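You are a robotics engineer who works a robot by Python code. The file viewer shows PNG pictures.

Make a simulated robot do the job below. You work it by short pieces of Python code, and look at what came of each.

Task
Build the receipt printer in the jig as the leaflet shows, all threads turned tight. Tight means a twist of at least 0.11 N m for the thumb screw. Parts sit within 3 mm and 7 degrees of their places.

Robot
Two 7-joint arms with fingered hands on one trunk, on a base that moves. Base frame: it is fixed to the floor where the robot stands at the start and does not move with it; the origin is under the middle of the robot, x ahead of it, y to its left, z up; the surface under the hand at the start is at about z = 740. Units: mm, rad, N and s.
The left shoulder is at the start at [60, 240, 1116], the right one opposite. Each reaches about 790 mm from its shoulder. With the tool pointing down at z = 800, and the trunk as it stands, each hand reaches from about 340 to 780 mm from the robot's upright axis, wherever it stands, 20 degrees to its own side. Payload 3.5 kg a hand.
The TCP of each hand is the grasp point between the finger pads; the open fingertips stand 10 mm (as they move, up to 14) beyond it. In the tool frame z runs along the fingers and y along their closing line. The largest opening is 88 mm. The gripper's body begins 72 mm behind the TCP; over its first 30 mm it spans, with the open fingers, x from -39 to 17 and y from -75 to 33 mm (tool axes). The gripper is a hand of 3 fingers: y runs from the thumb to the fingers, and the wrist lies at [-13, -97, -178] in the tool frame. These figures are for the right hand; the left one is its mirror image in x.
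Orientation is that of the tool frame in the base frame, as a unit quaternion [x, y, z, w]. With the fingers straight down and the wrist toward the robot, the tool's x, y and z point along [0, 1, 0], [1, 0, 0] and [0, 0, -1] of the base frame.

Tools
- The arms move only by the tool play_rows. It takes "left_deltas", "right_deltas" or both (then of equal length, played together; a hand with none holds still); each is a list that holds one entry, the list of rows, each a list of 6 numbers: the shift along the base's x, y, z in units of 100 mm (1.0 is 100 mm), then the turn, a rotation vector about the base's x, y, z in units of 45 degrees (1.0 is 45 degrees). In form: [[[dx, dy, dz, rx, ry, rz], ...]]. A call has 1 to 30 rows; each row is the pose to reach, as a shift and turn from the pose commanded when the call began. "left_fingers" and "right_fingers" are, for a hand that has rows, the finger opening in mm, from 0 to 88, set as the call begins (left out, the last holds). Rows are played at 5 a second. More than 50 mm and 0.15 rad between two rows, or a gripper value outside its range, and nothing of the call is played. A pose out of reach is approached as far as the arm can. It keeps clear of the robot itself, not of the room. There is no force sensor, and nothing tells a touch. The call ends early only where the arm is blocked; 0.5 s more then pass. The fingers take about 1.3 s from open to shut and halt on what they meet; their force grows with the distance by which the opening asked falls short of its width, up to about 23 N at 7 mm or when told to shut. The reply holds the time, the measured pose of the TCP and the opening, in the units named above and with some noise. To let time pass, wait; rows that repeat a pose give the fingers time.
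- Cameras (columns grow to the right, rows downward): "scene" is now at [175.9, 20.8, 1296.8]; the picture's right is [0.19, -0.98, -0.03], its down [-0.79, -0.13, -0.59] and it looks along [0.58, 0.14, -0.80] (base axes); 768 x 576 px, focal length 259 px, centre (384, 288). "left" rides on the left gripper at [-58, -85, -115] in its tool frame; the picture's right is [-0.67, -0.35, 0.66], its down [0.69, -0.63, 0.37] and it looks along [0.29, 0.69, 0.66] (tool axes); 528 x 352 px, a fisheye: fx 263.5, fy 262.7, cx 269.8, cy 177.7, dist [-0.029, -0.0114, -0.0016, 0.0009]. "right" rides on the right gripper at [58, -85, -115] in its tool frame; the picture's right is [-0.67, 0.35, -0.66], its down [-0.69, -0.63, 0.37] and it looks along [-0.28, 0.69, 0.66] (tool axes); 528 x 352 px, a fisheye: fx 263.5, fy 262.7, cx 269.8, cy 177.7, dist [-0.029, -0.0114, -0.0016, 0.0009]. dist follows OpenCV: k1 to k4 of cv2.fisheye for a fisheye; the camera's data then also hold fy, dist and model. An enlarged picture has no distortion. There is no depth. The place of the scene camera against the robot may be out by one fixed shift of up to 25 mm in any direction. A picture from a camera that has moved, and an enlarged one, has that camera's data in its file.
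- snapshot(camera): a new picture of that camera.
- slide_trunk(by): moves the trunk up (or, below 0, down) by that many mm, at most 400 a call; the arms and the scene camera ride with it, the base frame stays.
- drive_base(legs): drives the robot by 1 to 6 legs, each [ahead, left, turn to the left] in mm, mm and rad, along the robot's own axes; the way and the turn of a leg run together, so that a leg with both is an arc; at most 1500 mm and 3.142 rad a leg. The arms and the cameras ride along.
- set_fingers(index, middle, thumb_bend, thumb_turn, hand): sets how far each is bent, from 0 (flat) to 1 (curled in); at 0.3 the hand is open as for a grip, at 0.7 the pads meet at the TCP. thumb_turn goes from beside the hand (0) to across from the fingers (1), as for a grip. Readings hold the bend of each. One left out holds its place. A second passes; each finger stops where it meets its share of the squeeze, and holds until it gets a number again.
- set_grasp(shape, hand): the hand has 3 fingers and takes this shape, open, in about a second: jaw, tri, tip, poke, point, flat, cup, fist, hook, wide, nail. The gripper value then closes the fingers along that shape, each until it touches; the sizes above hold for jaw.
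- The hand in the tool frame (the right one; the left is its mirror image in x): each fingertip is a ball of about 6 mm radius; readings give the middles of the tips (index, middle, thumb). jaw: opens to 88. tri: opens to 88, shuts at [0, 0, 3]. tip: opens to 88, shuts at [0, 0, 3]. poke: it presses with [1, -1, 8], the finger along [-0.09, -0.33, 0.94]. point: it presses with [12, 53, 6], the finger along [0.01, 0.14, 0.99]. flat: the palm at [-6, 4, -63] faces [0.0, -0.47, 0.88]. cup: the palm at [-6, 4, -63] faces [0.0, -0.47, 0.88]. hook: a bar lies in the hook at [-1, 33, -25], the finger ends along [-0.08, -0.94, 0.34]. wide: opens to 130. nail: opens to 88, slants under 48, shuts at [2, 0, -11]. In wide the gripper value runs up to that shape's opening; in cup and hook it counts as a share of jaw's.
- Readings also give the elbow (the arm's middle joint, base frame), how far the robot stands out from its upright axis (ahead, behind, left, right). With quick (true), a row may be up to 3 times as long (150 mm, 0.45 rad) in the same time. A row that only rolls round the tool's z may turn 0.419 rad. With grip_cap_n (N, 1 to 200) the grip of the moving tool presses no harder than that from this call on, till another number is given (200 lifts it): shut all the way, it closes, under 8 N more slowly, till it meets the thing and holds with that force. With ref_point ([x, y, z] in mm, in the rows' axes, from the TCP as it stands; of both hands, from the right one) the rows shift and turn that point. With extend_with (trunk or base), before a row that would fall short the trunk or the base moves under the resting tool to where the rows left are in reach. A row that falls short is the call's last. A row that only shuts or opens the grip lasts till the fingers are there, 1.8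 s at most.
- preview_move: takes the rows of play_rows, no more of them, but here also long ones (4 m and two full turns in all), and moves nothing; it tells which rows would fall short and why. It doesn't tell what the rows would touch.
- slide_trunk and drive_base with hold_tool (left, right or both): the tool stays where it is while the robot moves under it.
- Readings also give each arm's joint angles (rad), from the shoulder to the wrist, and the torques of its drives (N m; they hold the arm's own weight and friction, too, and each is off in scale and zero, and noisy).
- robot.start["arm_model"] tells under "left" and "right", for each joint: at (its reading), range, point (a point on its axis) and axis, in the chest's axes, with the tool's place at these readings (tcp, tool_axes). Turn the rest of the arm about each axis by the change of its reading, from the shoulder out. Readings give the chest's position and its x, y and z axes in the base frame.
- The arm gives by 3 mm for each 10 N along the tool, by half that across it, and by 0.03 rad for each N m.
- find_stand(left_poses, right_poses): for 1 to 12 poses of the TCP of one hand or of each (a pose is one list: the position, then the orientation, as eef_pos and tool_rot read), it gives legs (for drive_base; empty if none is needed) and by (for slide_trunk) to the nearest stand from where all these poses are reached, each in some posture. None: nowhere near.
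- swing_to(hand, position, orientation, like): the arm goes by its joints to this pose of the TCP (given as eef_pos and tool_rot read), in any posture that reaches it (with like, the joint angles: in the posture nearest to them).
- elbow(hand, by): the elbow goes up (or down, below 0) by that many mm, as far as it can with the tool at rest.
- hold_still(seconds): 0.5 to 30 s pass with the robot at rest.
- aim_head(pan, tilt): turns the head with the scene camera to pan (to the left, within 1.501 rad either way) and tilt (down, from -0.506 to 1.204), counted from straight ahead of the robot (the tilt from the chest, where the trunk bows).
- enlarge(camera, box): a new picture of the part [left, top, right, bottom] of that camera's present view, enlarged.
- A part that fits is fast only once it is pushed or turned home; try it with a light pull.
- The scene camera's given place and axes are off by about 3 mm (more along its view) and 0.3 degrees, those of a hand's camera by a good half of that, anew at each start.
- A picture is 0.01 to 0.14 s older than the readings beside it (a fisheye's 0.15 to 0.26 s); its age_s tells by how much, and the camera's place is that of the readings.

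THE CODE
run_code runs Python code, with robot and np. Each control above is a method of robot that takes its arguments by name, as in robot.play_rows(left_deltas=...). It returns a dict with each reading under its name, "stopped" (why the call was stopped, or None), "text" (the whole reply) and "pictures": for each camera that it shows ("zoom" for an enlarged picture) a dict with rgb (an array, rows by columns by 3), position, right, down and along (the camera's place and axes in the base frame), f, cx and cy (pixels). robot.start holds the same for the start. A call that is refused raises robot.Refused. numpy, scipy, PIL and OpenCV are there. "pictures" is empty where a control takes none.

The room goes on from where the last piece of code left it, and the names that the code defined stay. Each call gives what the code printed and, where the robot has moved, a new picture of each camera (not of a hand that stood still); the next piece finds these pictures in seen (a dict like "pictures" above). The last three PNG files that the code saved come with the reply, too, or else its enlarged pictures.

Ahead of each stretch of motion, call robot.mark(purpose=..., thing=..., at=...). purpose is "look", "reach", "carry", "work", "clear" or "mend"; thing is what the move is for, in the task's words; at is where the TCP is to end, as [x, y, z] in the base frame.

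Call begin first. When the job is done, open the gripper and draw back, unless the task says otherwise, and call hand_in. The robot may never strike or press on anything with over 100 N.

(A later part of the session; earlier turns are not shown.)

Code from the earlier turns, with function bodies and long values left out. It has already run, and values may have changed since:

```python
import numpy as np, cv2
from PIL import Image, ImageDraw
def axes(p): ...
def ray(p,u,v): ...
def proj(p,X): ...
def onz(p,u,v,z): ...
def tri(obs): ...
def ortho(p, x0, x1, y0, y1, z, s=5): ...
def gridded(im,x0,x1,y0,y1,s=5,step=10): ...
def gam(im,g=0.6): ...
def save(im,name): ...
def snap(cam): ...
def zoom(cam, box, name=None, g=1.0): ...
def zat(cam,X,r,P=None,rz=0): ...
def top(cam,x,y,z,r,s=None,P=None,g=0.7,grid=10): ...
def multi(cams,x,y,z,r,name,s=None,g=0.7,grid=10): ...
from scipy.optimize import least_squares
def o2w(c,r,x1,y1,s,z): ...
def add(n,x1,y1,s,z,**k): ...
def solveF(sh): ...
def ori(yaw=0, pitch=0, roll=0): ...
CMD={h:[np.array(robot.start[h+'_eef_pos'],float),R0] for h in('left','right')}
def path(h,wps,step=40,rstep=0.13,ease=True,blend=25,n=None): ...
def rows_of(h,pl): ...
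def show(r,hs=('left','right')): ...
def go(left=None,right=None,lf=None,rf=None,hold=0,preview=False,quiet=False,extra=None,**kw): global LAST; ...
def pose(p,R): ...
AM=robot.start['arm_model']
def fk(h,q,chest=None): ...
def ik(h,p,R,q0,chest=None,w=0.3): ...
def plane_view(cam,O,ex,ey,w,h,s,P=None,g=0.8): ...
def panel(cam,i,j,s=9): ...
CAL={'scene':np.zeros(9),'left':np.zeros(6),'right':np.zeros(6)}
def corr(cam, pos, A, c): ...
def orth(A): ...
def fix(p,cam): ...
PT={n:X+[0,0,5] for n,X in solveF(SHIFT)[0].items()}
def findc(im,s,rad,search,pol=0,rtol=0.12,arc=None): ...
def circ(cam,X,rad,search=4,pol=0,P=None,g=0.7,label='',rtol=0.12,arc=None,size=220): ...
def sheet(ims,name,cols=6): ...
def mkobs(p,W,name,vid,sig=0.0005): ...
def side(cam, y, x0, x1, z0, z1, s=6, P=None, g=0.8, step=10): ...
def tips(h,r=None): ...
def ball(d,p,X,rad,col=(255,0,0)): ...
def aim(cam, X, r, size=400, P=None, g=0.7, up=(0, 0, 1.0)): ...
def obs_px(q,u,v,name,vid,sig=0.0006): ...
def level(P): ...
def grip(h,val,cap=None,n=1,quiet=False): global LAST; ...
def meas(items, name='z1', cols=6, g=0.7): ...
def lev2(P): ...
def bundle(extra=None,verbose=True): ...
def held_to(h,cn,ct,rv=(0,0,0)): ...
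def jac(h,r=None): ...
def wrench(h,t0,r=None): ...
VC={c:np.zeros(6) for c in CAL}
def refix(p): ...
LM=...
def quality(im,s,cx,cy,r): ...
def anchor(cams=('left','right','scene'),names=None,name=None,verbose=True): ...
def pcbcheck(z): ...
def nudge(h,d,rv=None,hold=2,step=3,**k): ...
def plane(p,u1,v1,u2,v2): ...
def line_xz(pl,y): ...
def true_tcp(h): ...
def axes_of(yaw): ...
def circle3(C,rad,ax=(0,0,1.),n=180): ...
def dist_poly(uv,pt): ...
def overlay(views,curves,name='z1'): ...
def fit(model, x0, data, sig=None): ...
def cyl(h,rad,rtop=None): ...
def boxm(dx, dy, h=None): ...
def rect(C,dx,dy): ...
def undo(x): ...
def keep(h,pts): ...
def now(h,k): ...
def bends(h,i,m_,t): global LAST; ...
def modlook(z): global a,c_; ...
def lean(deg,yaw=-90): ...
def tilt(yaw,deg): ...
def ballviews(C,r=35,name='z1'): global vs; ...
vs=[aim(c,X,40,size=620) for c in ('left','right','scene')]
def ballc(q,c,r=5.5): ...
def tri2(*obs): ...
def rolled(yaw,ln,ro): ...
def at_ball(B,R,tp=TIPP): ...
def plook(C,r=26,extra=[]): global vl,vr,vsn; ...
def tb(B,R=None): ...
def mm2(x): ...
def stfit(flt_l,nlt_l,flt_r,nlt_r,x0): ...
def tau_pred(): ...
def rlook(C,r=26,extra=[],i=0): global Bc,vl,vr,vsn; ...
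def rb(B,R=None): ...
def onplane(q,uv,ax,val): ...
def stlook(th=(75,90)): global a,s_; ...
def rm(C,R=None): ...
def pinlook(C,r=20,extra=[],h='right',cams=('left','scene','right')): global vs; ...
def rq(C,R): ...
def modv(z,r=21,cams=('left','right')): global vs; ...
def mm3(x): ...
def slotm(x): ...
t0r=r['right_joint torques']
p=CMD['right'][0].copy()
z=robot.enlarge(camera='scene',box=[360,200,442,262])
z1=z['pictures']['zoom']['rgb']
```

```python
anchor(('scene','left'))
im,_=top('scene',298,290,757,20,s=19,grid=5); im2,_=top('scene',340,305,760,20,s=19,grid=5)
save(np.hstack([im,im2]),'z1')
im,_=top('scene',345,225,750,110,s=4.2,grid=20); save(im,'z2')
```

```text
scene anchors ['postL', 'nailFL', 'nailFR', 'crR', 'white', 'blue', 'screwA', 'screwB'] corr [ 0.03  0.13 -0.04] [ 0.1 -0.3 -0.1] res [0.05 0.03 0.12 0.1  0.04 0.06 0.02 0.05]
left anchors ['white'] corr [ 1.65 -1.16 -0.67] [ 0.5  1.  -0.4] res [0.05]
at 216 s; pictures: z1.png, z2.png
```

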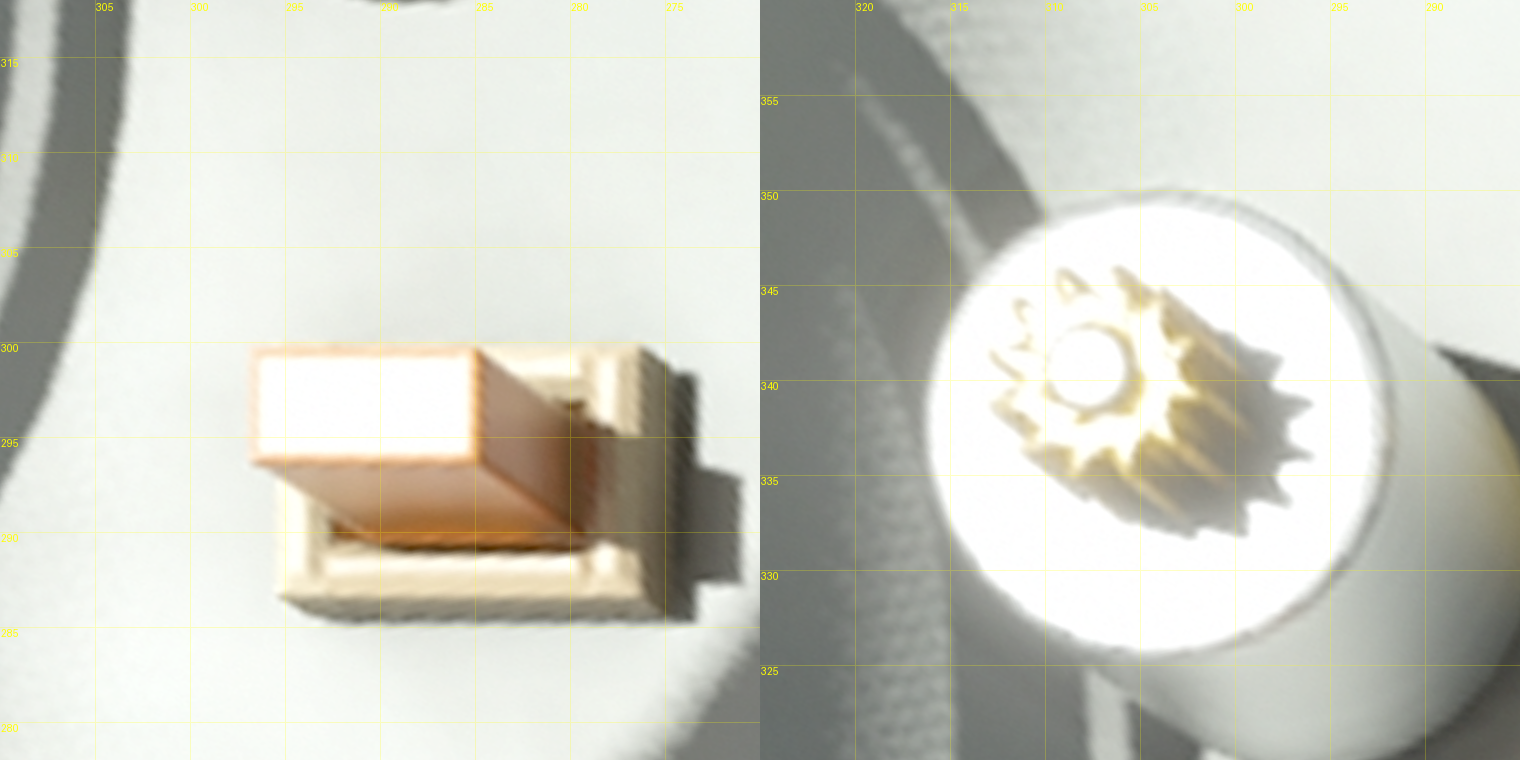

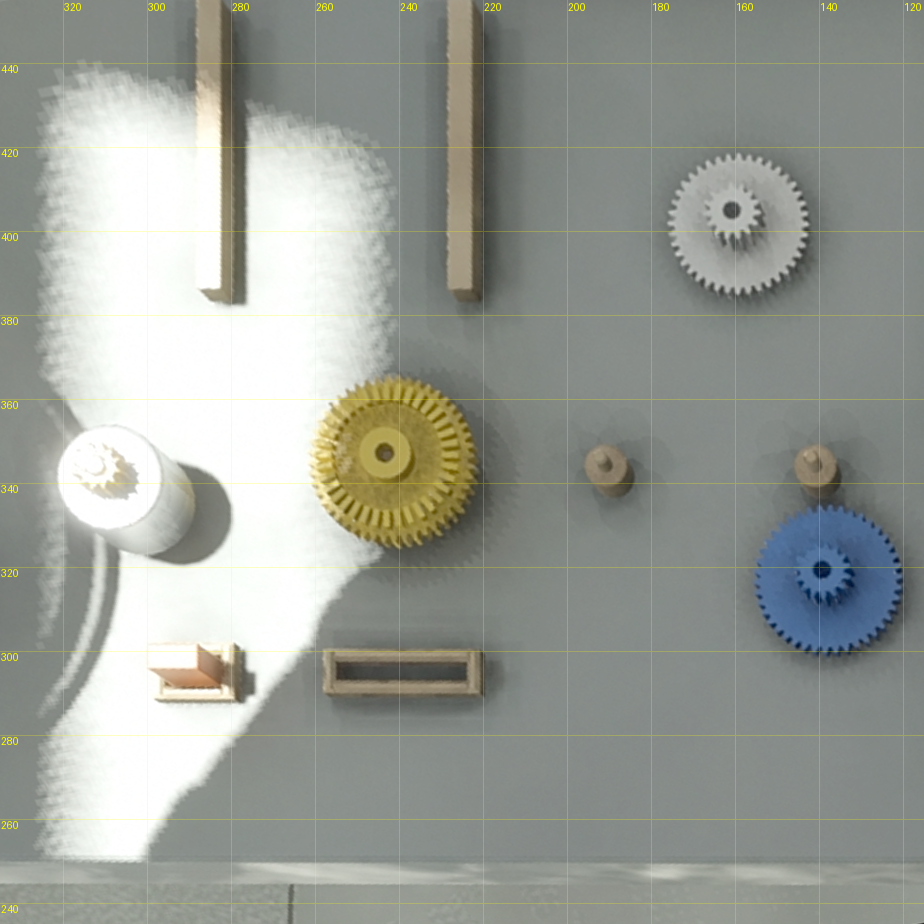

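```python
ML=np.array([0.0,0.0,3.5])
def lm(C,R,off=ML): return at_ball(np.array(C,float),R,off)
WL=[((400,250,845),ori(-25)),lm((296.1,289.5,800),ori(0)),lm((296.1,289.5,773),ori(0))]
p=CMD['right'][0]
WR=[(p+[0,0,75],None),((440,-110,860),ori(35)),((462,-196,838),ori(55))]
r=go(left=WL+[lm((296.1,289.5,755),ori(0))],right=WR,preview=True)
if 'every row is in reach' in r['text']:
    robot.mark(purpose="clear",thing="purple module",at=[462,-196,838])
    go(right=[(p+[0,0,2.5],None)],rf=18,step=1.3,ease=False,hold=1,quiet=True)
    go(right=WR,quiet=True,blend=15)
    robot.mark(purpose="reach",thing="orange fuse",at=[296,290,759])
    LAST=robot.set_grasp(shape='tip',hand='left')
    go(left=WL,lf=18,hold=3,blend=15)
    pinlook([296,289.5,760],24,h='left',cams=('left','scene'))
```

```text
12 right hand would fall short: row 5, 6, 7, 8, 9, 10, 11, 12 (row 5: joint 5 at its end (1 is at the shoulder); short by 21.0 mm and 0.122 rad; another posture of the arm reaches the last pose; with extend_with the robot looks for a place from which the rows are in reach)
left fingertips at the last pose, as now bent (base frame): [[295.0, 288.0, 756.0], [293.0, 298.0, 797.0], [294.0, 264.0, 797.0]]
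right fingertips at the last pose, as now bent (base frame): [[465.0, -192.0, 835.0], [468.0, -202.0, 886.0], [460.0, -200.0, 836.0]]
at 216 s; pictures: scene
```

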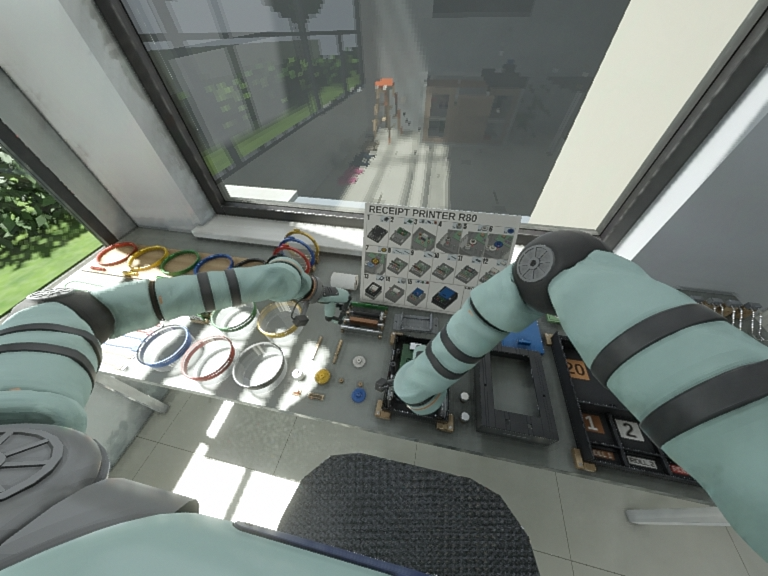

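```python
print(LAST['right_joint angles'],LAST['right_elbow'],LAST['left_joint angles'],LAST['left_elbow'])
def pv(**k):
    import io,contextlib
    with contextlib.redirect_stdout(io.StringIO()): r=go(preview=True,**k)
    t=r['text'].split('\n')[0]; print(t[:260]); return 'every row is in reach' in t
pv(right=[(p+[0,0,75],None)])
pv(right=[(p+[0,0,75],None),((430,-30,850),ori(55)),((462,-196,838),ori(55))])
pv(right=[(p+[0,0,75],None),((430,-30,850),ori(70)),((430,-150,845),ori(80))])
pv(right=[(p+[0,0,75],None),((480,-60,850),ori(20)),((490,-196,838),ori(50))])
pv(left=WL+[lm((296.1,289.5,755),ori(0))])
```

```text
[1.733, 0.005, -2.354, 1.665, -2.772, 1.293, -0.86] [339.5, -124.6, 1191.8] [0.819, 1.114, -1.101, 1.749, 1.468, -0.723, 0.082] [216.6, 473.7, 1113.5]
every row is in reach
right hand would fall short: row 5, 6, 7, 8, 9, 10, 11, 12, 13, 14, 15 (row 5: joint 5 at its end (1 is at the shoulder); short by 4.0 mm and 0.105 rad; another posture of the arm reaches the last pose; with extend_with the robot looks for a place from which t
right hand would fall short: row 5, 6, 7, 8, 9, 10, 11, 12, 13, 14, 15, 16 (row 5: the arm would meet the robot's body; short by 3.0 mm and 0.087 rad; another posture of the arm reaches the last pose; with extend_with the robot looks for a place from which the
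right hand would fall short: row 5, 6, 7, 8, 9, 10, 11 (row 5: joint 5 at its end (1 is at the shoulder); short by 16.0 mm and 0.07 rad; another posture of the arm reaches the last pose; with extend_with the robot looks for a place from which the rows are in r
every row is in reach
at 216 s; pictures: scene
```

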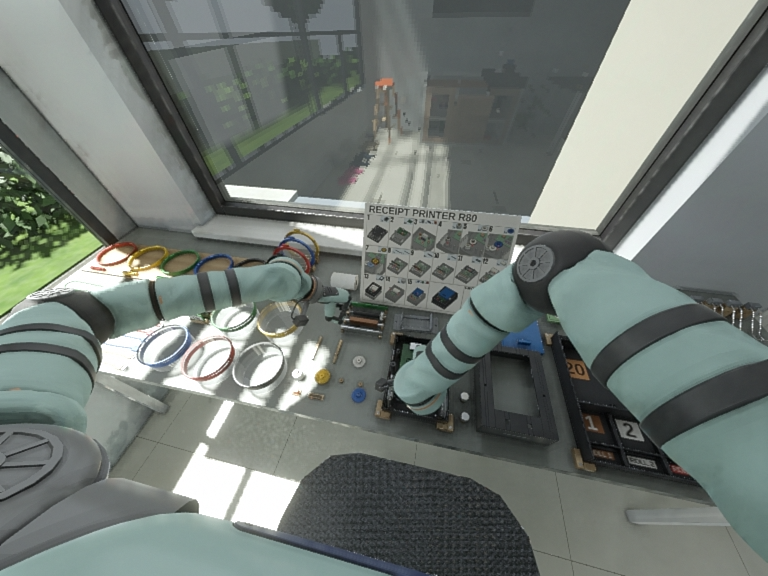

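```python
rng=np.random.default_rng(0)
q0=np.array(LAST['right_joint angles']); pa=np.array([410,-5,885.]); Ra=ori(0)
qa,e,mg=ik('right',pa,Ra,q0); print('start',qa.round(2),e,mg)
pb=np.array([462,-196,860.]); Rb=ori(55)
sols=[]
seeds=[np.array([1.742,1.049,-2.307,1.826,-2.342,-0.003,-2.269]),np.array([0.819,1.114,-1.101,1.749,1.468,-0.723,0.082]),np.array([0.819,1.114,1.101,1.749,-1.468,-0.723,-0.082])]+[rng.uniform(*np.array(AM['right']['range']).T) for _ in range(25)]
for s in seeds:
    q,e,mg=ik('right',pb,Rb,s)
    if e<1.5 and not any(np.abs(q-x).max()<0.25 for x in sols):
        sols.append(q); path_=[fk('right',qa+(q-qa)*t) for t in np.linspace(0,1,21)]
        P_=np.array([x[0] for x in path_]); print(q.round(2),'margin %.2f'%mg,'elbow',fk('right',q)[2][3].round(),'dq',np.abs(q-qa).max().round(2),'zmin',P_[:,2].min().round(),'xmax',P_[:,0].max().round(),'ymax',P_[:,1].max().round())
```

```text
start [ 1.97  0.32 -2.17  1.97 -2.64  1.2  -1.03] 0.0008264951234935484 0.2176072318905673
[ 1.67  1.05 -2.25  1.81 -2.26  0.03 -2.41] margin 0.32 elbow [ 295. -414. 1263.] dq 1.38 zmin 859.0 xmax 462.0 ymax -5.0
[ 0.69  1.04 -0.86  1.81  1.51 -0.95  0.04] margin 0.70 elbow [ 203. -468. 1084.] dq 4.16 zmin 860.0 xmax 542.0 ymax 140.0
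[ 1.8  -0.33  2.47  1.8  -0.29 -1.75 -1.81] margin 0.07 elbow [ 305.  -66. 1190.] dq 4.64 zmin 860.0 xmax 545.0 ymax 283.0
[ 0.53  0.88 -0.58  1.8  -2.31  1.2   2.5 ] margin 0.50 elbow [ 182. -448. 1034.] dq 3.53 zmin 860.0 xmax 472.0 ymax 77.0
[ 0.4   0.61 -0.27  1.79  1.45 -1.54 -0.02] margin 0.72 elbow [ 161. -396.  973.] dq 4.09 zmin 860.0 xmax 581.0 ymax 219.0
[ 1.14  1.18 -1.5   1.82  1.52 -0.52  0.08] margin 0.69 elbow [ 245. -468. 1175.] dq 4.16 zmin 860.0 xmax 505.0 ymax 66.0
[ 0.47 -0.19  0.48  1.8   2.6   2.31  1.15] margin 0.21 elbow [ 168. -183.  934.] dq 5.24 zmin 860.0 xmax 543.0 ymax 95.0
[ 1.81 -0.33  2.48  1.8   1.77  1.74  0.26] margin 0.07 elbow [ 306.  -67. 1191.] dq 4.65 zmin 860.0 xmax 473.0 ymax 206.0
at 216 s; pictures: none, as the robot has not moved
```

```python
qb=np.array([1.0,1.15,-1.3,1.82,1.52,-0.65,0.07]); qb,e,mg=ik('right',np.array([462,-196,850.]),Rb,qb); print(qb.round(2))
pts=np.array([[0,0,10],[0,30,0],[0,-30,0],[58,-85,-115],[75,-85,-100],[-39,-75,-72],[-13,-97,-178]])
lo=[]
for t in np.linspace(0,1,21):
    P_,M_,J_=fk('right',qa+(qb-qa)*t); X_=P_+pts@M_.T; lo.append((X_[:,2].min(),X_[:,0].max(),X_[:,1].max(),J_[3][2]))
print(np.array(lo).round().T)
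robot.mark(purpose="clear",thing="purple module",at=[462,-196,850])
go(right=[(p+[0,0,2.5],None)],rf=18,step=1.3,ease=False,hold=1,quiet=True)
go(right=[(p+[0,0,40],None),(pa,Ra)],blend=10)
LAST=robot.swing_to(hand='right',position=[462,-196,850],orientation=list(Rb.as_quat()),like=list(qb))
print(LAST['stopped'],LAST['right_eef_pos'],LAST['right_joint angles'],LAST['right_elbow'])
CMD['right']=[np.array([462,-196,850.]),Rb]
```

```text
[ 0.75  1.07 -0.98  1.79  1.5  -0.85  0.03]
[[ 875.  860.  851.  848.  855.  870.  891.  915.  940.  961.  977.  979.  964.  951.  939.  930.  915.  889.  867.  850.  840.]
 [ 440.  405.  369.  342.  356.  374.  393.  412.  430.  445.  455.  461.  485.  513.  531.  541.  543.  534.  522.  503.  479.]
 [  70.   77.   82.   84.   83.   89.  109.  126.  136.  138.  130.  118.   97.   68.   33.   -5.  -44.  -82. -117. -147. -171.]
 [1295. 1281. 1267. 1253. 1239. 1225. 1211. 1198. 1185. 1172. 1160. 1149. 1139. 1130. 1121. 1114. 1108. 1103. 1100. 1098. 1097.]]
right t 218.9 pos [411.   -4.7 885.3] err [1.  0.3 0.3] rot err [ 0.08 -0.24 -0.24] open 18.0 tips [[-0.1, 15.1, 4.1], [-6.8, -4.2, -39.9], [0.4, -13.9, 2.5]]
None [462.1, -196.7, 849.4] [0.75, 1.082, -0.984, 1.808, 1.494, -0.848, 0.049] [212.3, -472.8, 1097.9]
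at 223 s; pictures: scene, right
```

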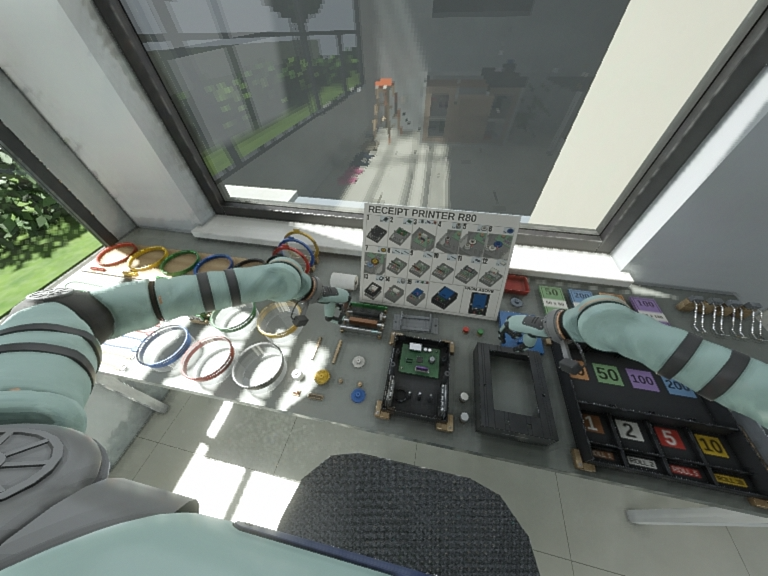

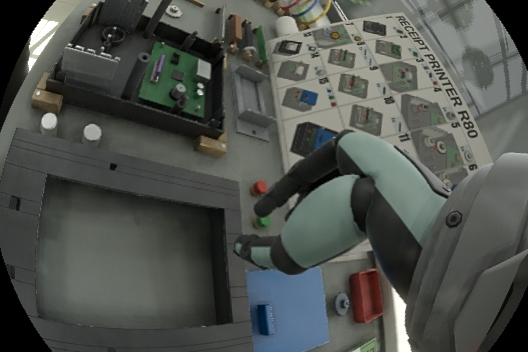

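```python
print({k:np.round(v,2) for k,v in PT.items()}, LM)
anchor(('left','right','scene'),name='z1')
```

```text
{'white': array([404.74, 160.41, 750.23]), 'blue': array([319.06, 138.85, 750.76]), 'buzz': array([435.95, -29.79, 767.07]), 'pcbh1': array([452.33, 214.12, 748.83]), 'pcbh2': array([392.49, 298.43, 748.85]), 'pcbc': array([382.28, 205.95, 748.88]), 'cap1': array([450.5 , 244.16, 758.69]), 'cap2': array([462.02, -21.81, 762.8 ]), 'postL': array([379.4 ,  64.15, 818.27]), 'postR': array([379.64, -61.92, 818.2 ]), 'pinL': array([403.85,  42.85, 759.78]), 'pinR': array([463.85, -41.25, 759.78]), 'ax1': array([336.84,  15.91, 778.24]), 'ax2': array([336.82,  -7.13, 784.3 ]), 'ax3': array([336.64, -32.14, 786.79]), 'bossL': array([463.76,  42.84, 751.42]), 'bossR': array([403.66, -41.16, 751.35]), 'tip1_left0': array([474.97, 265.62, 790.39]), 'tip1_left1': array([474.84, 279.41, 790.49]), 'tip1_right0': array([ 490.97, -152.87,  870.32]), 'tip1_right1': array([ 502.77, -160.35,  869.34]), 'nailBR': array([498.44, -81.03, 756.31]), 'nailFR': array([284.73, -80.48, 756.37]), 'nailFL': array([285.09,  82.86, 756.36]), 'crR': array([557.08, -34.12, 741.64]), 'screwA': array([ 356.61, -111.25,  764.24]), 'screwB': array([ 311.3 , -110.82,  764.94]), 'held_h1': array([463.96, -44.01, 798.43]), 'held_h2': array([405.06,  40.86, 801.58]), 'held_cap2': array([462.49, -24.99, 808.9 ]), 'held_ring': array([436.6 , -34.02, 807.89])} {'postL': (6, 0), 'postR': (6, 0), 'nailBR': (2.5, -1), 'nailFL': (2.5, -1), 'nailFR': (2.5, -1), 'crR': (3.45, 1), 'white': (2.25, 1), 'blue': (2.25, 1), 'screwA': (7.85, -1), 'screwB': (7.85, -1)}
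left anchors ['white', 'blue'] corr [ 0.28 -1.08 -2.22] [ 0.5  0.9 -0.4] res [0.02 0.06]
right anchors ['postR', 'nailBR', 'nailFL', 'nailFR', 'crR', 'white', 'screwA', 'screwB'] corr [-1.17 -0.34  0.09] [ 1.1  1.1 -0.5] res [0.07 0.07 0.05 0.08 0.05 0.06 0.04 0.04]
scene anchors ['postL', 'postR', 'nailBR', 'nailFL', 'nailFR', 'crR', 'white', 'blue', 'screwA', 'screwB'] corr [-0.24  0.17 -0.  ] [ 0.1  0.  -0.3] res [0.03 0.09 0.13 0.03 0.12 0.1  0.04 0.08 0.03 0.02]
at 223 s; pictures: z1.png
```

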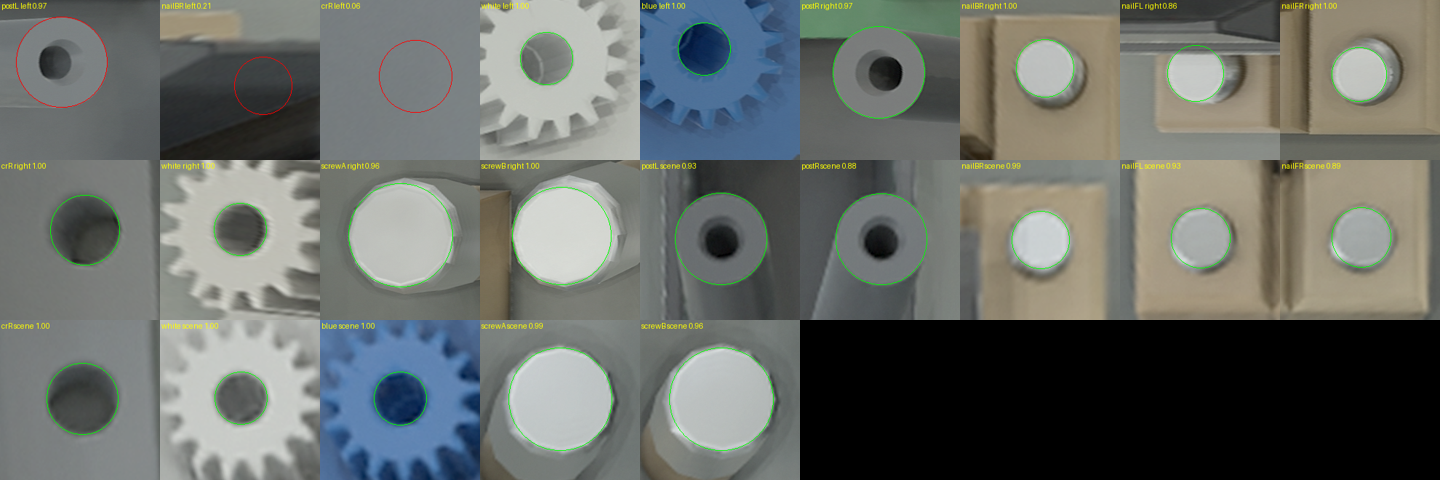

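```python
def anchor(cams=('left','right','scene'),names=None,name=None,verbose=True):
    ims=[]
    for cam in cams:
        VC[cam]=np.zeros(6)
        for ps in (0,1):
            P=snap(cam) if ps==0 else dict(P)
            if ps==1:
                c=CAL[cam].copy(); c[:6]+=VC[cam]; p2,A2=corr(cam,*P['raw'],c); P['position']=p2; P['right'],P['down'],P['along']=A2
            H,W=P['rgb'].shape[:2]
            if ps==0: use={}
            for n,(rad,pol) in LM.items():
                if (names and n not in names) or n in use: continue
                X=PT[n]; u,v=proj(P,X); c=(X-P['position'])@axes(P).T
                if c[2]<=0 or not(4<u<W-4 and 4<v<H-4): continue
                if ps==1 and (cam=='scene' or not use): continue
                r=rad+4.5; s=110/r; p=zat(cam,X,max(r*1.6,14),P); im=ortho(p,X[0]-r,X[0]+r,X[1]-r,X[1]+r,X[2],s)
                cx,cy,rr=findc(im,s,rad,2.5,pol,0.03); ql=quality(im,s,cx,cy,rr); Wp=o2w(cx,cy,X[0]+r,X[1]+r,s,X[2])
                ok=ql>0.72 and abs(rr/s/rad-1)<0.07 and np.linalg.norm(Wp-X)<(3.2 if ps==0 else 1.8)
                if name and (ok or ps==1):
                    I=Image.fromarray(gam(im,.7)); d=ImageDraw.Draw(I); d.ellipse([cx-rr,cy-rr,cx+rr,cy+rr],outline=(0,255,0) if ok else (255,0,0)); d.text((2,2),'%s %s %.2f'%(n,cam,ql),fill=(255,255,0)); ims.append(np.array(I.resize((160,160))))
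                if ok: d=Wp-p['position']; use[n]=(X,axes(p)@d/np.linalg.norm(d))
            def f(v):
                c=CAL[cam].copy(); c[:6]+=v; p2,A2=corr(cam,*P['raw'],c); res=[]
                for n,(X,d) in use.items():
                    q=A2@(X-p2); L=np.linalg.norm(q); res+=list((q/L-d)*L/(0.3 if n.startswith('screw') else 0.12))
                return np.r_[res,v/np.repeat([0.8,0.0015],3)]
            if use:
                r_=least_squares(f,np.zeros(6),x_scale=np.repeat([0.6,0.0012],3),loss='soft_l1',f_scale=1.5); VC[cam]=r_.x
        if verbose: print(cam,'anchors',list(use),*(('corr',r_.x[:3].round(2),(r_.x[3:]*1000).round(1),'res',(np.linalg.norm(r_.fun[:-6].reshape(-1,3),axis=1)*0.12).round(2)) if use else ()))
    if name and ims: sheet(ims,name,9)
anchor()
A3=('left','right','scene')
out,raw=meas([('ax1',PT['ax1'],1.2,-1,('right','scene'),1.5),('ax2',PT['ax2'],1.2,-1,('right','scene'),1.5),('ax3',PT['ax3'],1.2,-1,('right','scene'),1.5),
 ('cpL',[436.8,59.4,785],2.0,0,A3,2),('cpR',[437,-57.5,785],2.0,0,A3,2),('buzz',PT['buzz'],6,0,A3,2,dict(rtol=0.25)),
 ('postL',PT['postL'],6,0,('left','scene'),2),('yellow',[344,241.5,757],2.25,1,('left','scene'),4),('peg1',[345,191,750],1.2,0,('left','scene'),3),('peg2',[345,141,750],1.2,0,('left','scene'),3)],cols=8)
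```

```text
left anchors ['white', 'blue', 'postL', 'nailFL'] corr [ 0.45 -1.02 -1.99] [1.7 1.4 0.3] res [0.16 0.12 0.15 0.1 ]
right anchors ['postR', 'nailBR', 'nailFL', 'nailFR', 'crR', 'white', 'screwA', 'screwB'] corr [-1.23 -0.33  0.08] [ 1.1  1.3 -0.5] res [0.05 0.07 0.04 0.07 0.03 0.05 0.04 0.04]
scene anchors ['postL', 'postR', 'nailBR', 'nailFL', 'nailFR', 'crR', 'white', 'blue', 'screwA', 'screwB'] corr [-0.27  0.21 -0.01] [ 0.2  0.  -0.3] res [0.03 0.06 0.11 0.02 0.12 0.1  0.03 0.08 0.03 0.02]
ax1 tri [336.28  16.02 779.04] [0.07, 0.07] | at z 778.2 r(336.11 17.02 r1.12) s(336.65 16.04 r1.24)
ax2 tri [336.31  -7.01 785.08] [0.05, 0.05] | at z 784.3 r(336.16 -6.09 r1.11) s(336.65 -7.03 r1.26)
ax3 tri [336.35 -32.02 787.61] [0.04, 0.04] | at z 786.8 r(336.20 -31.13 r1.09) s(336.70 -32.07 r1.28)
cpL tri [436.69  60.61 785.21] [0.23, 0.26, 0.26] | at z 785.0 l(436.88 60.05 r1.86) r(436.60 60.49 r1.99) s(436.86 60.88 r2.07)
cpR tri [436.69 -57.65 785.61] [0.26, 0.26, 0.35] | at z 785.0 l(436.75 -59.07 r1.68) r(436.90 -57.42 r1.75) s(437.23 -57.43 r2.13)
buzz tri [435.94 -30.12 766.67] [0.1, 0.1, 0.1] | at z 767.1 l(435.74 -29.63 r6.00) r(435.86 -30.62 r5.97) s(435.73 -30.00 r5.98)
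postL tri [379.46  64.08 818.29] [0.06, 0.06] | at z 818.3 l(379.52 64.01 r6.00) s(379.40 64.10 r5.99)
yellow tri [345.15 241.34 755.27] [0.02, 0.02] | at z 757.0 l(345.41 241.37 r2.27) s(344.53 240.72 r2.32)
peg1 tri [344.22 190.46 748.87] [0.03, 0.03] | at z 750.0 l(344.38 190.77 r1.62) s(343.83 190.14 r1.36)
peg2 tri [343.95 139.7  750.38] [0.56, 0.56] | at z 750.0 l(344.32 139.13 r1.33) s(343.61 140.08 r1.20)
at 223 s; pictures: z1.png
```

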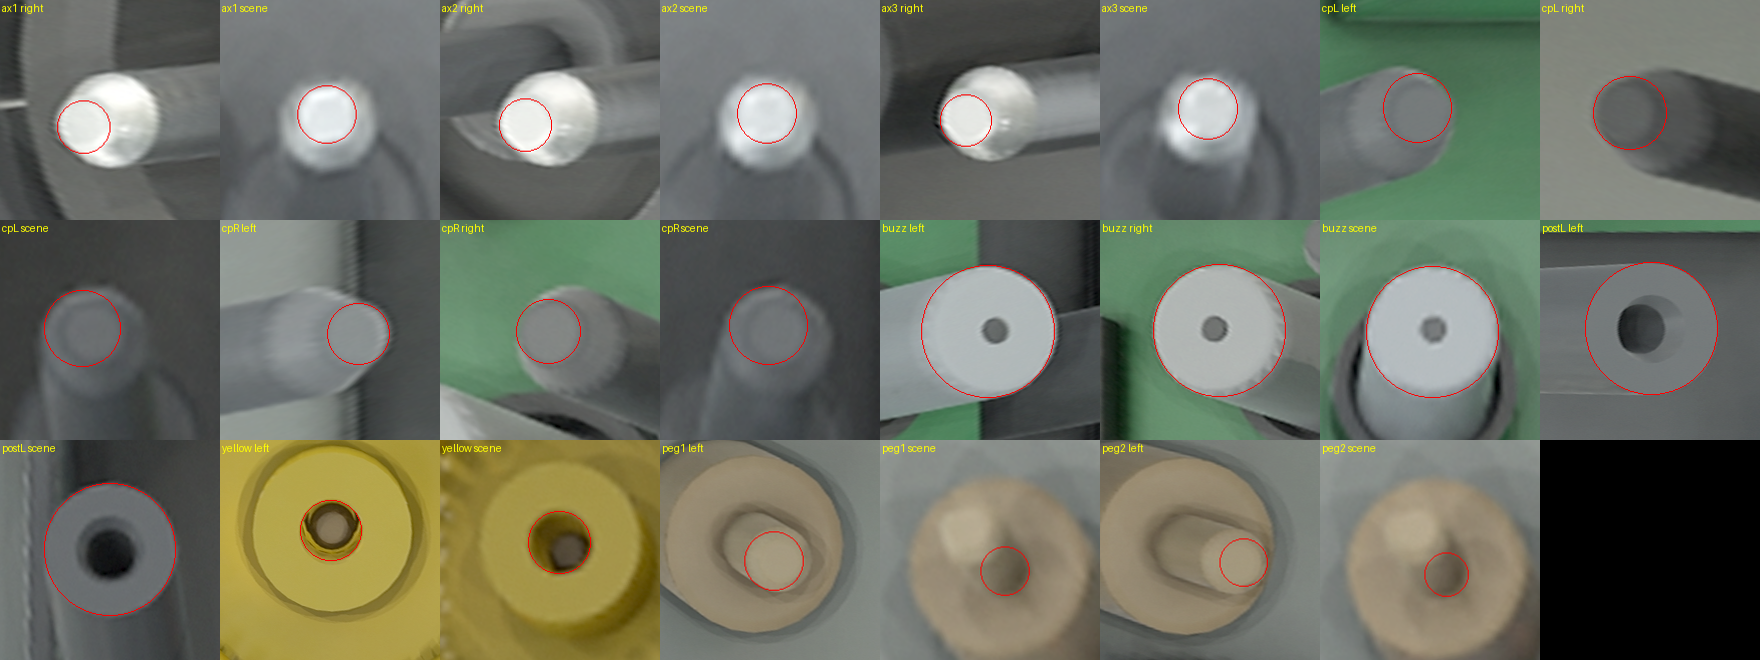

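```python
for k in ('ax1','ax2','ax3','cpL','cpR','yellow','buzz'): PT[k]=out[k]
LM['yellow']=(2.28,1)
robot.mark(purpose="reach",thing="orange fuse",at=[296,290,759])
LAST=robot.set_grasp(shape='tip',hand='left')
go(left=WL,lf=18,hold=3,blend=15)
pinlook([296,289.5,760],24,h='left',cams=('left','scene'))
```

```text
left t 227.5 pos [297.  289.8 776.1] err [ 0.9  0.3 -0.4] rot err [ 0.24 -0.08 -0.16] open 17.3 tips [[-1.3, 13.8, 2.9], [8.1, -2.9, -40.4], [0.4, -15.7, 3.2]]
cmd balls [[309.9 288.2 773.6]
 [280.4 289.9 773.3]] true tcp - cmd [ 1.7 -0.7  0.6]
at 227 s; pictures: scene, left, z1.png
```

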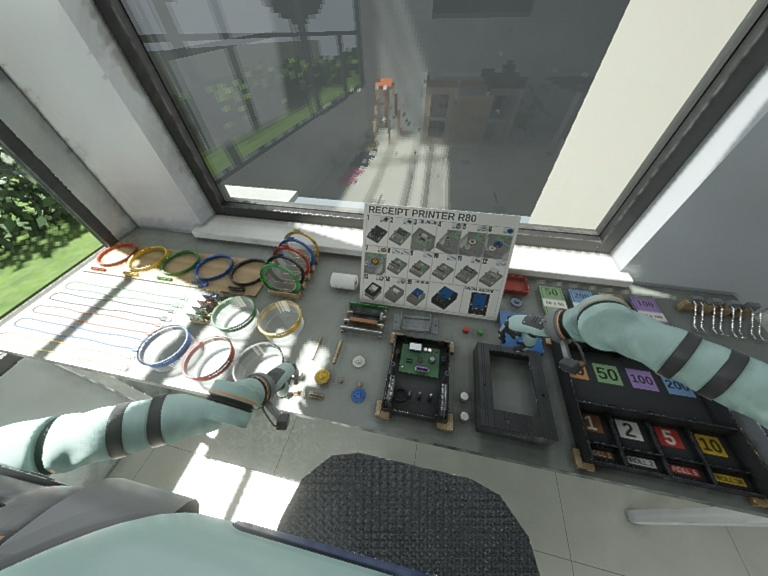

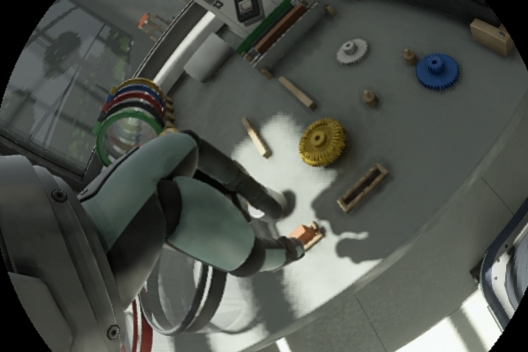

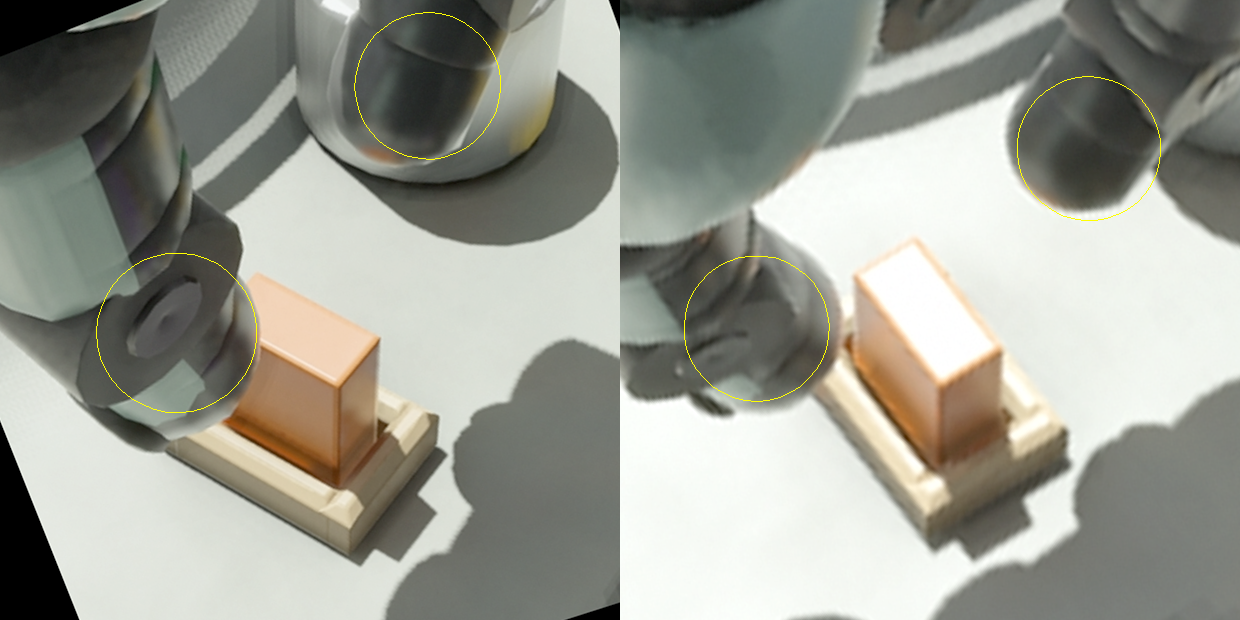

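```python
L_,S_=vs
fm=boxm(6,12)
data=[(L_,'nrt',[(339,388)]),(L_,'frt',[(382,337)]),(L_,'flt',[(257,271)]),(S_,'nrt',[(321,387)]),(S_,'frt',[(383,346)]),(S_,'flt',[(296,236)]),(S_,'nlt',[(232,276)])]
XF=fit(fm,[296,289.5,740.2,0,0,0,19],data,sig=np.array([5,5,0.01,0.5,0.5,10,5]))
print('index',tri2((L_,(417,90)),(S_,(460,138))),'thumb',tri2((L_,(185,357)),(S_,(147,335))))
```

```text
fit [297.34 291.63 740.2    0.03  -0.05   0.5   14.59] res px [-0. -2. -2. -1. -0.  0. -0.  1.  1.  2. -0.  1.  1. -1.  1.  1. -0.  0. -0.  0. -2.]
index (array([310.27838258, 289.60472215, 772.30320769]), np.float64(0.28803432507110205)) thumb (array([282.2475995, 291.1240896, 767.8401175]), np.float64(0.2299166034608402))
at 227 s; pictures: none, as the robot has not moved
```

```python
p=CMD['left'][0]+[0.5,1.2,-20.3]
robot.mark(purpose="reach",thing="orange fuse",at=list(p.round()))
go(left=[(p,None)],step=7,hold=1,quiet=True)
grip('left',0,cap=5,n=2)
robot.mark(purpose="carry",thing="orange fuse",at=[426,28,778])
go(left=[(p+[0,0,12],None)],step=5,hold=2)
pinlook([297,291.5,760],20,h='left',cams=('left','scene'))
```

```text
left t 230.2 pos [298.2 291.7 756.1] err [ 1.6  1.  -0.1] rot err [ 0.24 -0.08 -0.16] open 0.0 tips [[-0.7, 5.1, 5.2], [6.6, -3.9, -42.8], [-0.7, -9.0, 3.1]]
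left t 231.5 pos [296.7 290.7 768.3] err [0.1 0.  0.1] rot err [ 0.32  0.   -0.16] open 0.0 tips [[-0.7, 4.4, 3.6], [7.4, -2.1, -47.9], [-0.7, -9.0, 3.1]]
cmd balls [[301.  290.  764.6]
 [287.6 290.  765.1]] true tcp - cmd [ 0.1 -0.5  1.9]
at 232 s; pictures: scene, left, z1.png
```

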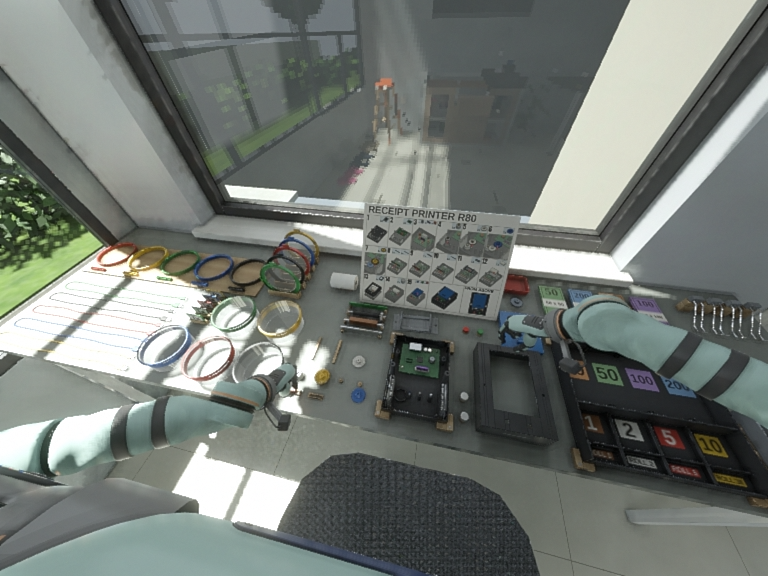

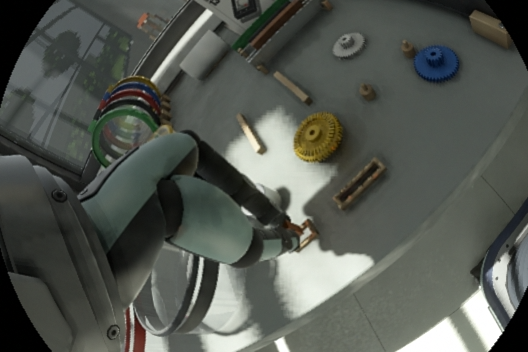

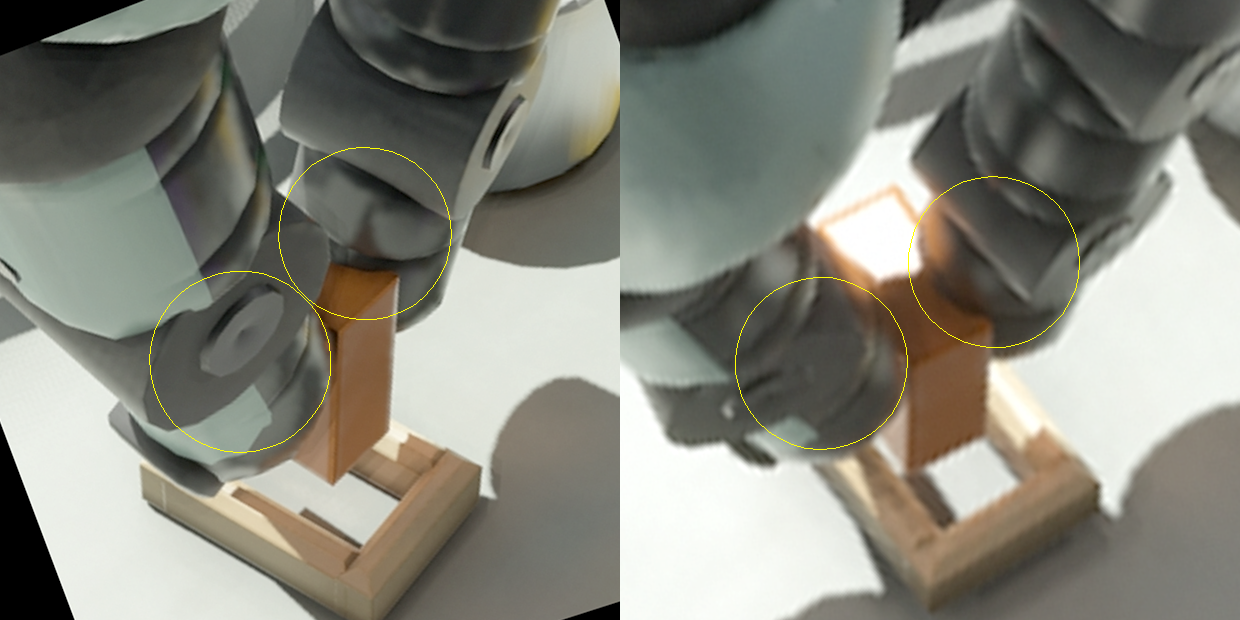

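```python
L_,S_=vs
fm=boxm(6,12)
data=[(L_,'nrt',[(336,328)]),(L_,'frt',[(397,272)]),(L_,'nrb',[(333,488)]),(L_,'frb',[(390,432)]),(S_,'nrt',[(292,362)]),(S_,'frt',[(371,322)]),(S_,'flt',[(277,185)]),(S_,'nlt',[(196,223)]),(S_,'nrb',[(289,478)]),(S_,'frb',[(366,439)])]
XF=fit(fm,[296,291,752,0,0,0,14.6],data,sig=np.array([5,5,5,10,10,10,2]))
SOCK=np.array([426.1,28.1,758.])
T1=held_to('left',XF[:3],SOCK+[0,0,3.5],-XF[3:6])
p=CMD['left'][0]
W=[(p+[8,-5,60],None),((400,150,850),T1[1]),((430,40,850),T1[1]),(T1[0]+[0,0,25],T1[1]),T1]
if pv(left=W):
    go(left=W,blend=15,hold=3)
    def fuv(z,r=17):
        global vs
        anchor(('left','right'),verbose=False)
        vs=[aim(c,SOCK+[0,0,6],r,size=800) for c in ('left','right')]
        overlay(vs,[(fm(np.array([SOCK[0],SOCK[1],z,0,0,0,XF[6]]))['wire'],'red'),(rect(SOCK-[0,0,4.9],10.6,16.6),'yellow')])
    fuv(761.5)
```

```text
fit [294.54 291.3  751.62  -1.75   2.5   -3.58  15.05] res px [-0. -0. -1.  0.  0. -1. -0. -0.  0.  1.  2.  0. -0. -2.  0.  0. -1.  2.  1.  0. -1.  0. -0. -0.  0. -1.  0.]
every row is in reach
left t 234.6 pos [425.5  27.1 778. ] err [-2.  -0.  -0.1] rot err [-0.04 -0.02 -0.1 ] open 0.0 tips [[-0.7, 4.4, 3.6], [7.4, -2.1, -47.9], [-0.7, -9.0, 3.1]]
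at 235 s; pictures: scene, left, z1.png
```

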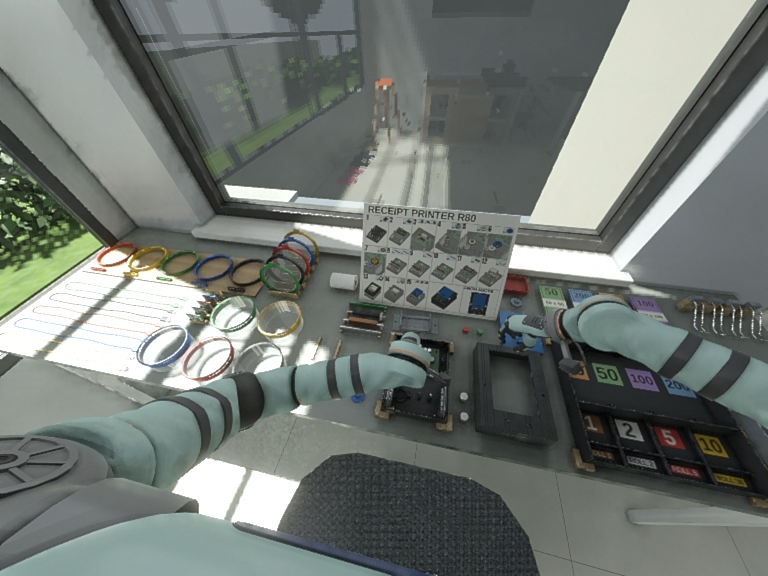

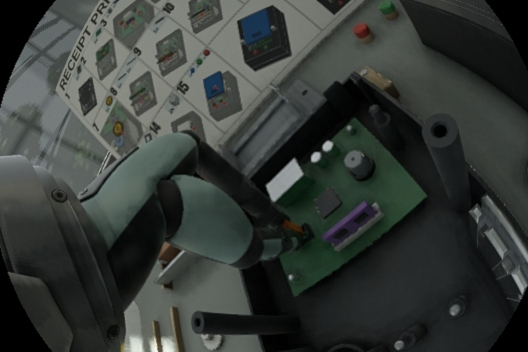

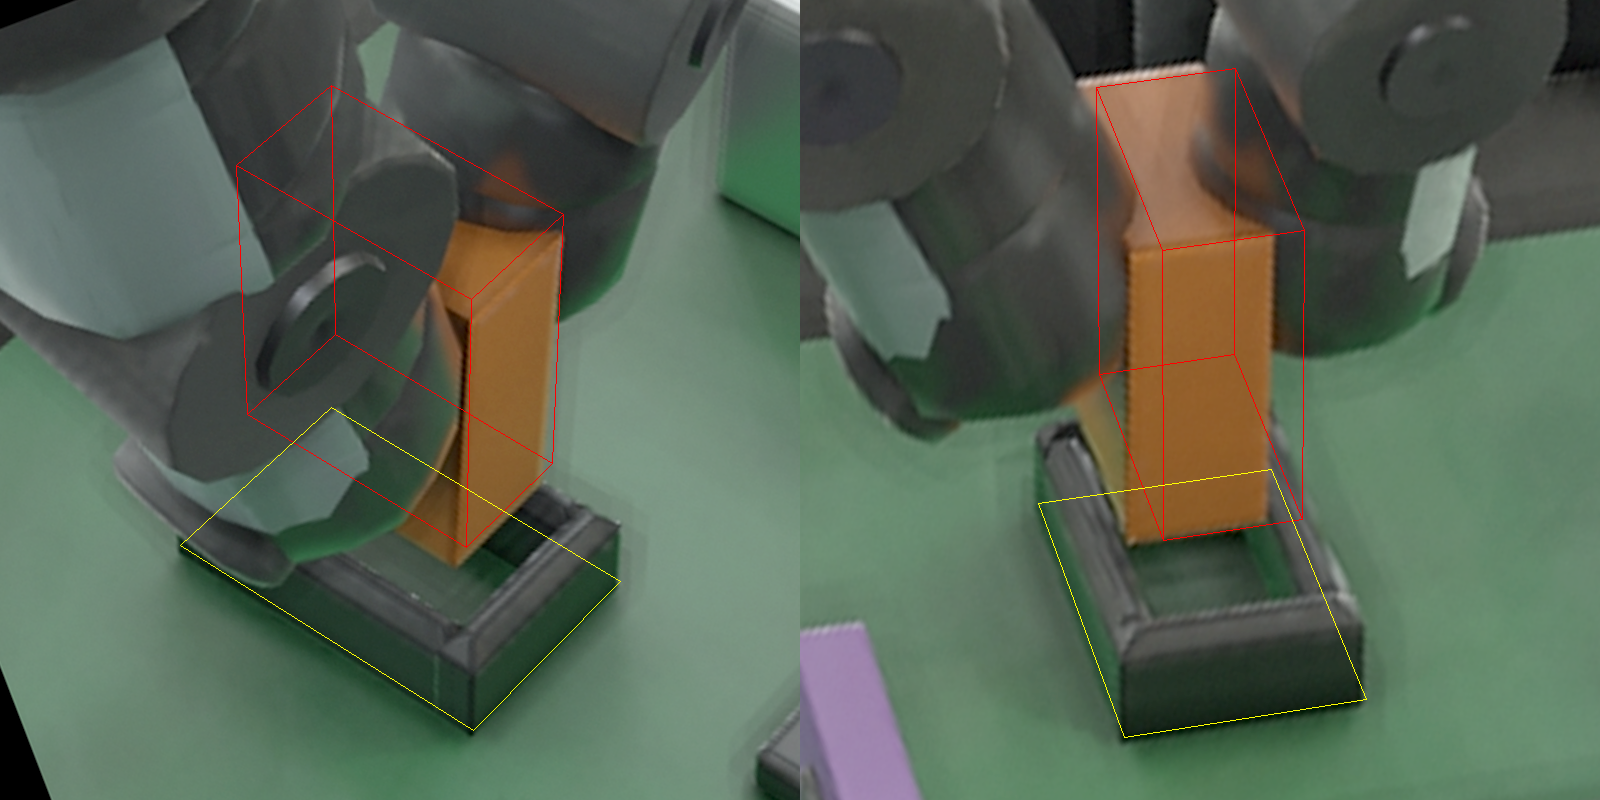

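```python
L_,R_=vs
data=[(L_,'nrt',[(470,322)]),(L_,'frt',[(562,232)]),(L_,'nrb',[(455,572)]),(L_,'frb',[(545,489)]),(R_,'nrt',[(327,248)]),(R_,'frt',[(475,232)]),(R_,'nrb',[(327,550)]),(R_,'frb',[(468,529)]),(R_,'nlt',[(274,78)]),(R_,'flt',[(406,62)])]
XF2=fit(fm,[425,28,761,0,0,0,15],data,sig=np.array([5,5,5,10,10,10,1]))
sm=boxm(10.6,16.6,4.9)
XS=fit(sm,[426,28,753.1,0,0,0],[(L_,'nrb',[(473,734)]),(L_,'frb',[(618,582)]),(R_,'nrb',[(322,743)]),(R_,'frb',[(563,702)])],sig=np.array([3,3,0.3,0.1,0.1,1]))
T=held_to('left',XF2[:3],[XS[0],XS[1],758.8],-XF2[3:6]+[0,0,XS[5]])
print(T[0]-CMD['left'][0])
r=go(left=[T],step=1.2,rstep=0.03,ease=False,hold=3); t0=r['left_joint torques']
SOCK[:2]=XS[:2]; XF[6]=XF2[6]; fuv(758.8)
```

```text
fit [424.51  27.32 762.12   1.59   0.04  -1.06  15.74] res px [-2. -4.  3.  1. -0.  1. -0.  0.  2.  2. -3. -1.  1. -2. -0.  0. -6.  1.  2. -1. -0. -0.  0.  0.  0. -0.  1.]
fit [425.91  28.08 752.98   0.    -0.01   0.67] res px [ 0.  1. -0.  2.  0. -2.  1. -0. -0.  0. -1.  0. -0.  1.]
[ 1.38899207  1.23655592 -3.32026806]
left t 236.7 pos [427.9  27.8 775.3] err [-1.  -0.5  0.5] rot err [ 0.22 -0.04 -0.07] open 0.0 tips [[-1.2, 4.3, 4.5], [7.4, -2.1, -47.9], [-0.7, -9.0, 3.1]]
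at 237 s; pictures: scene, left, z1.png
```

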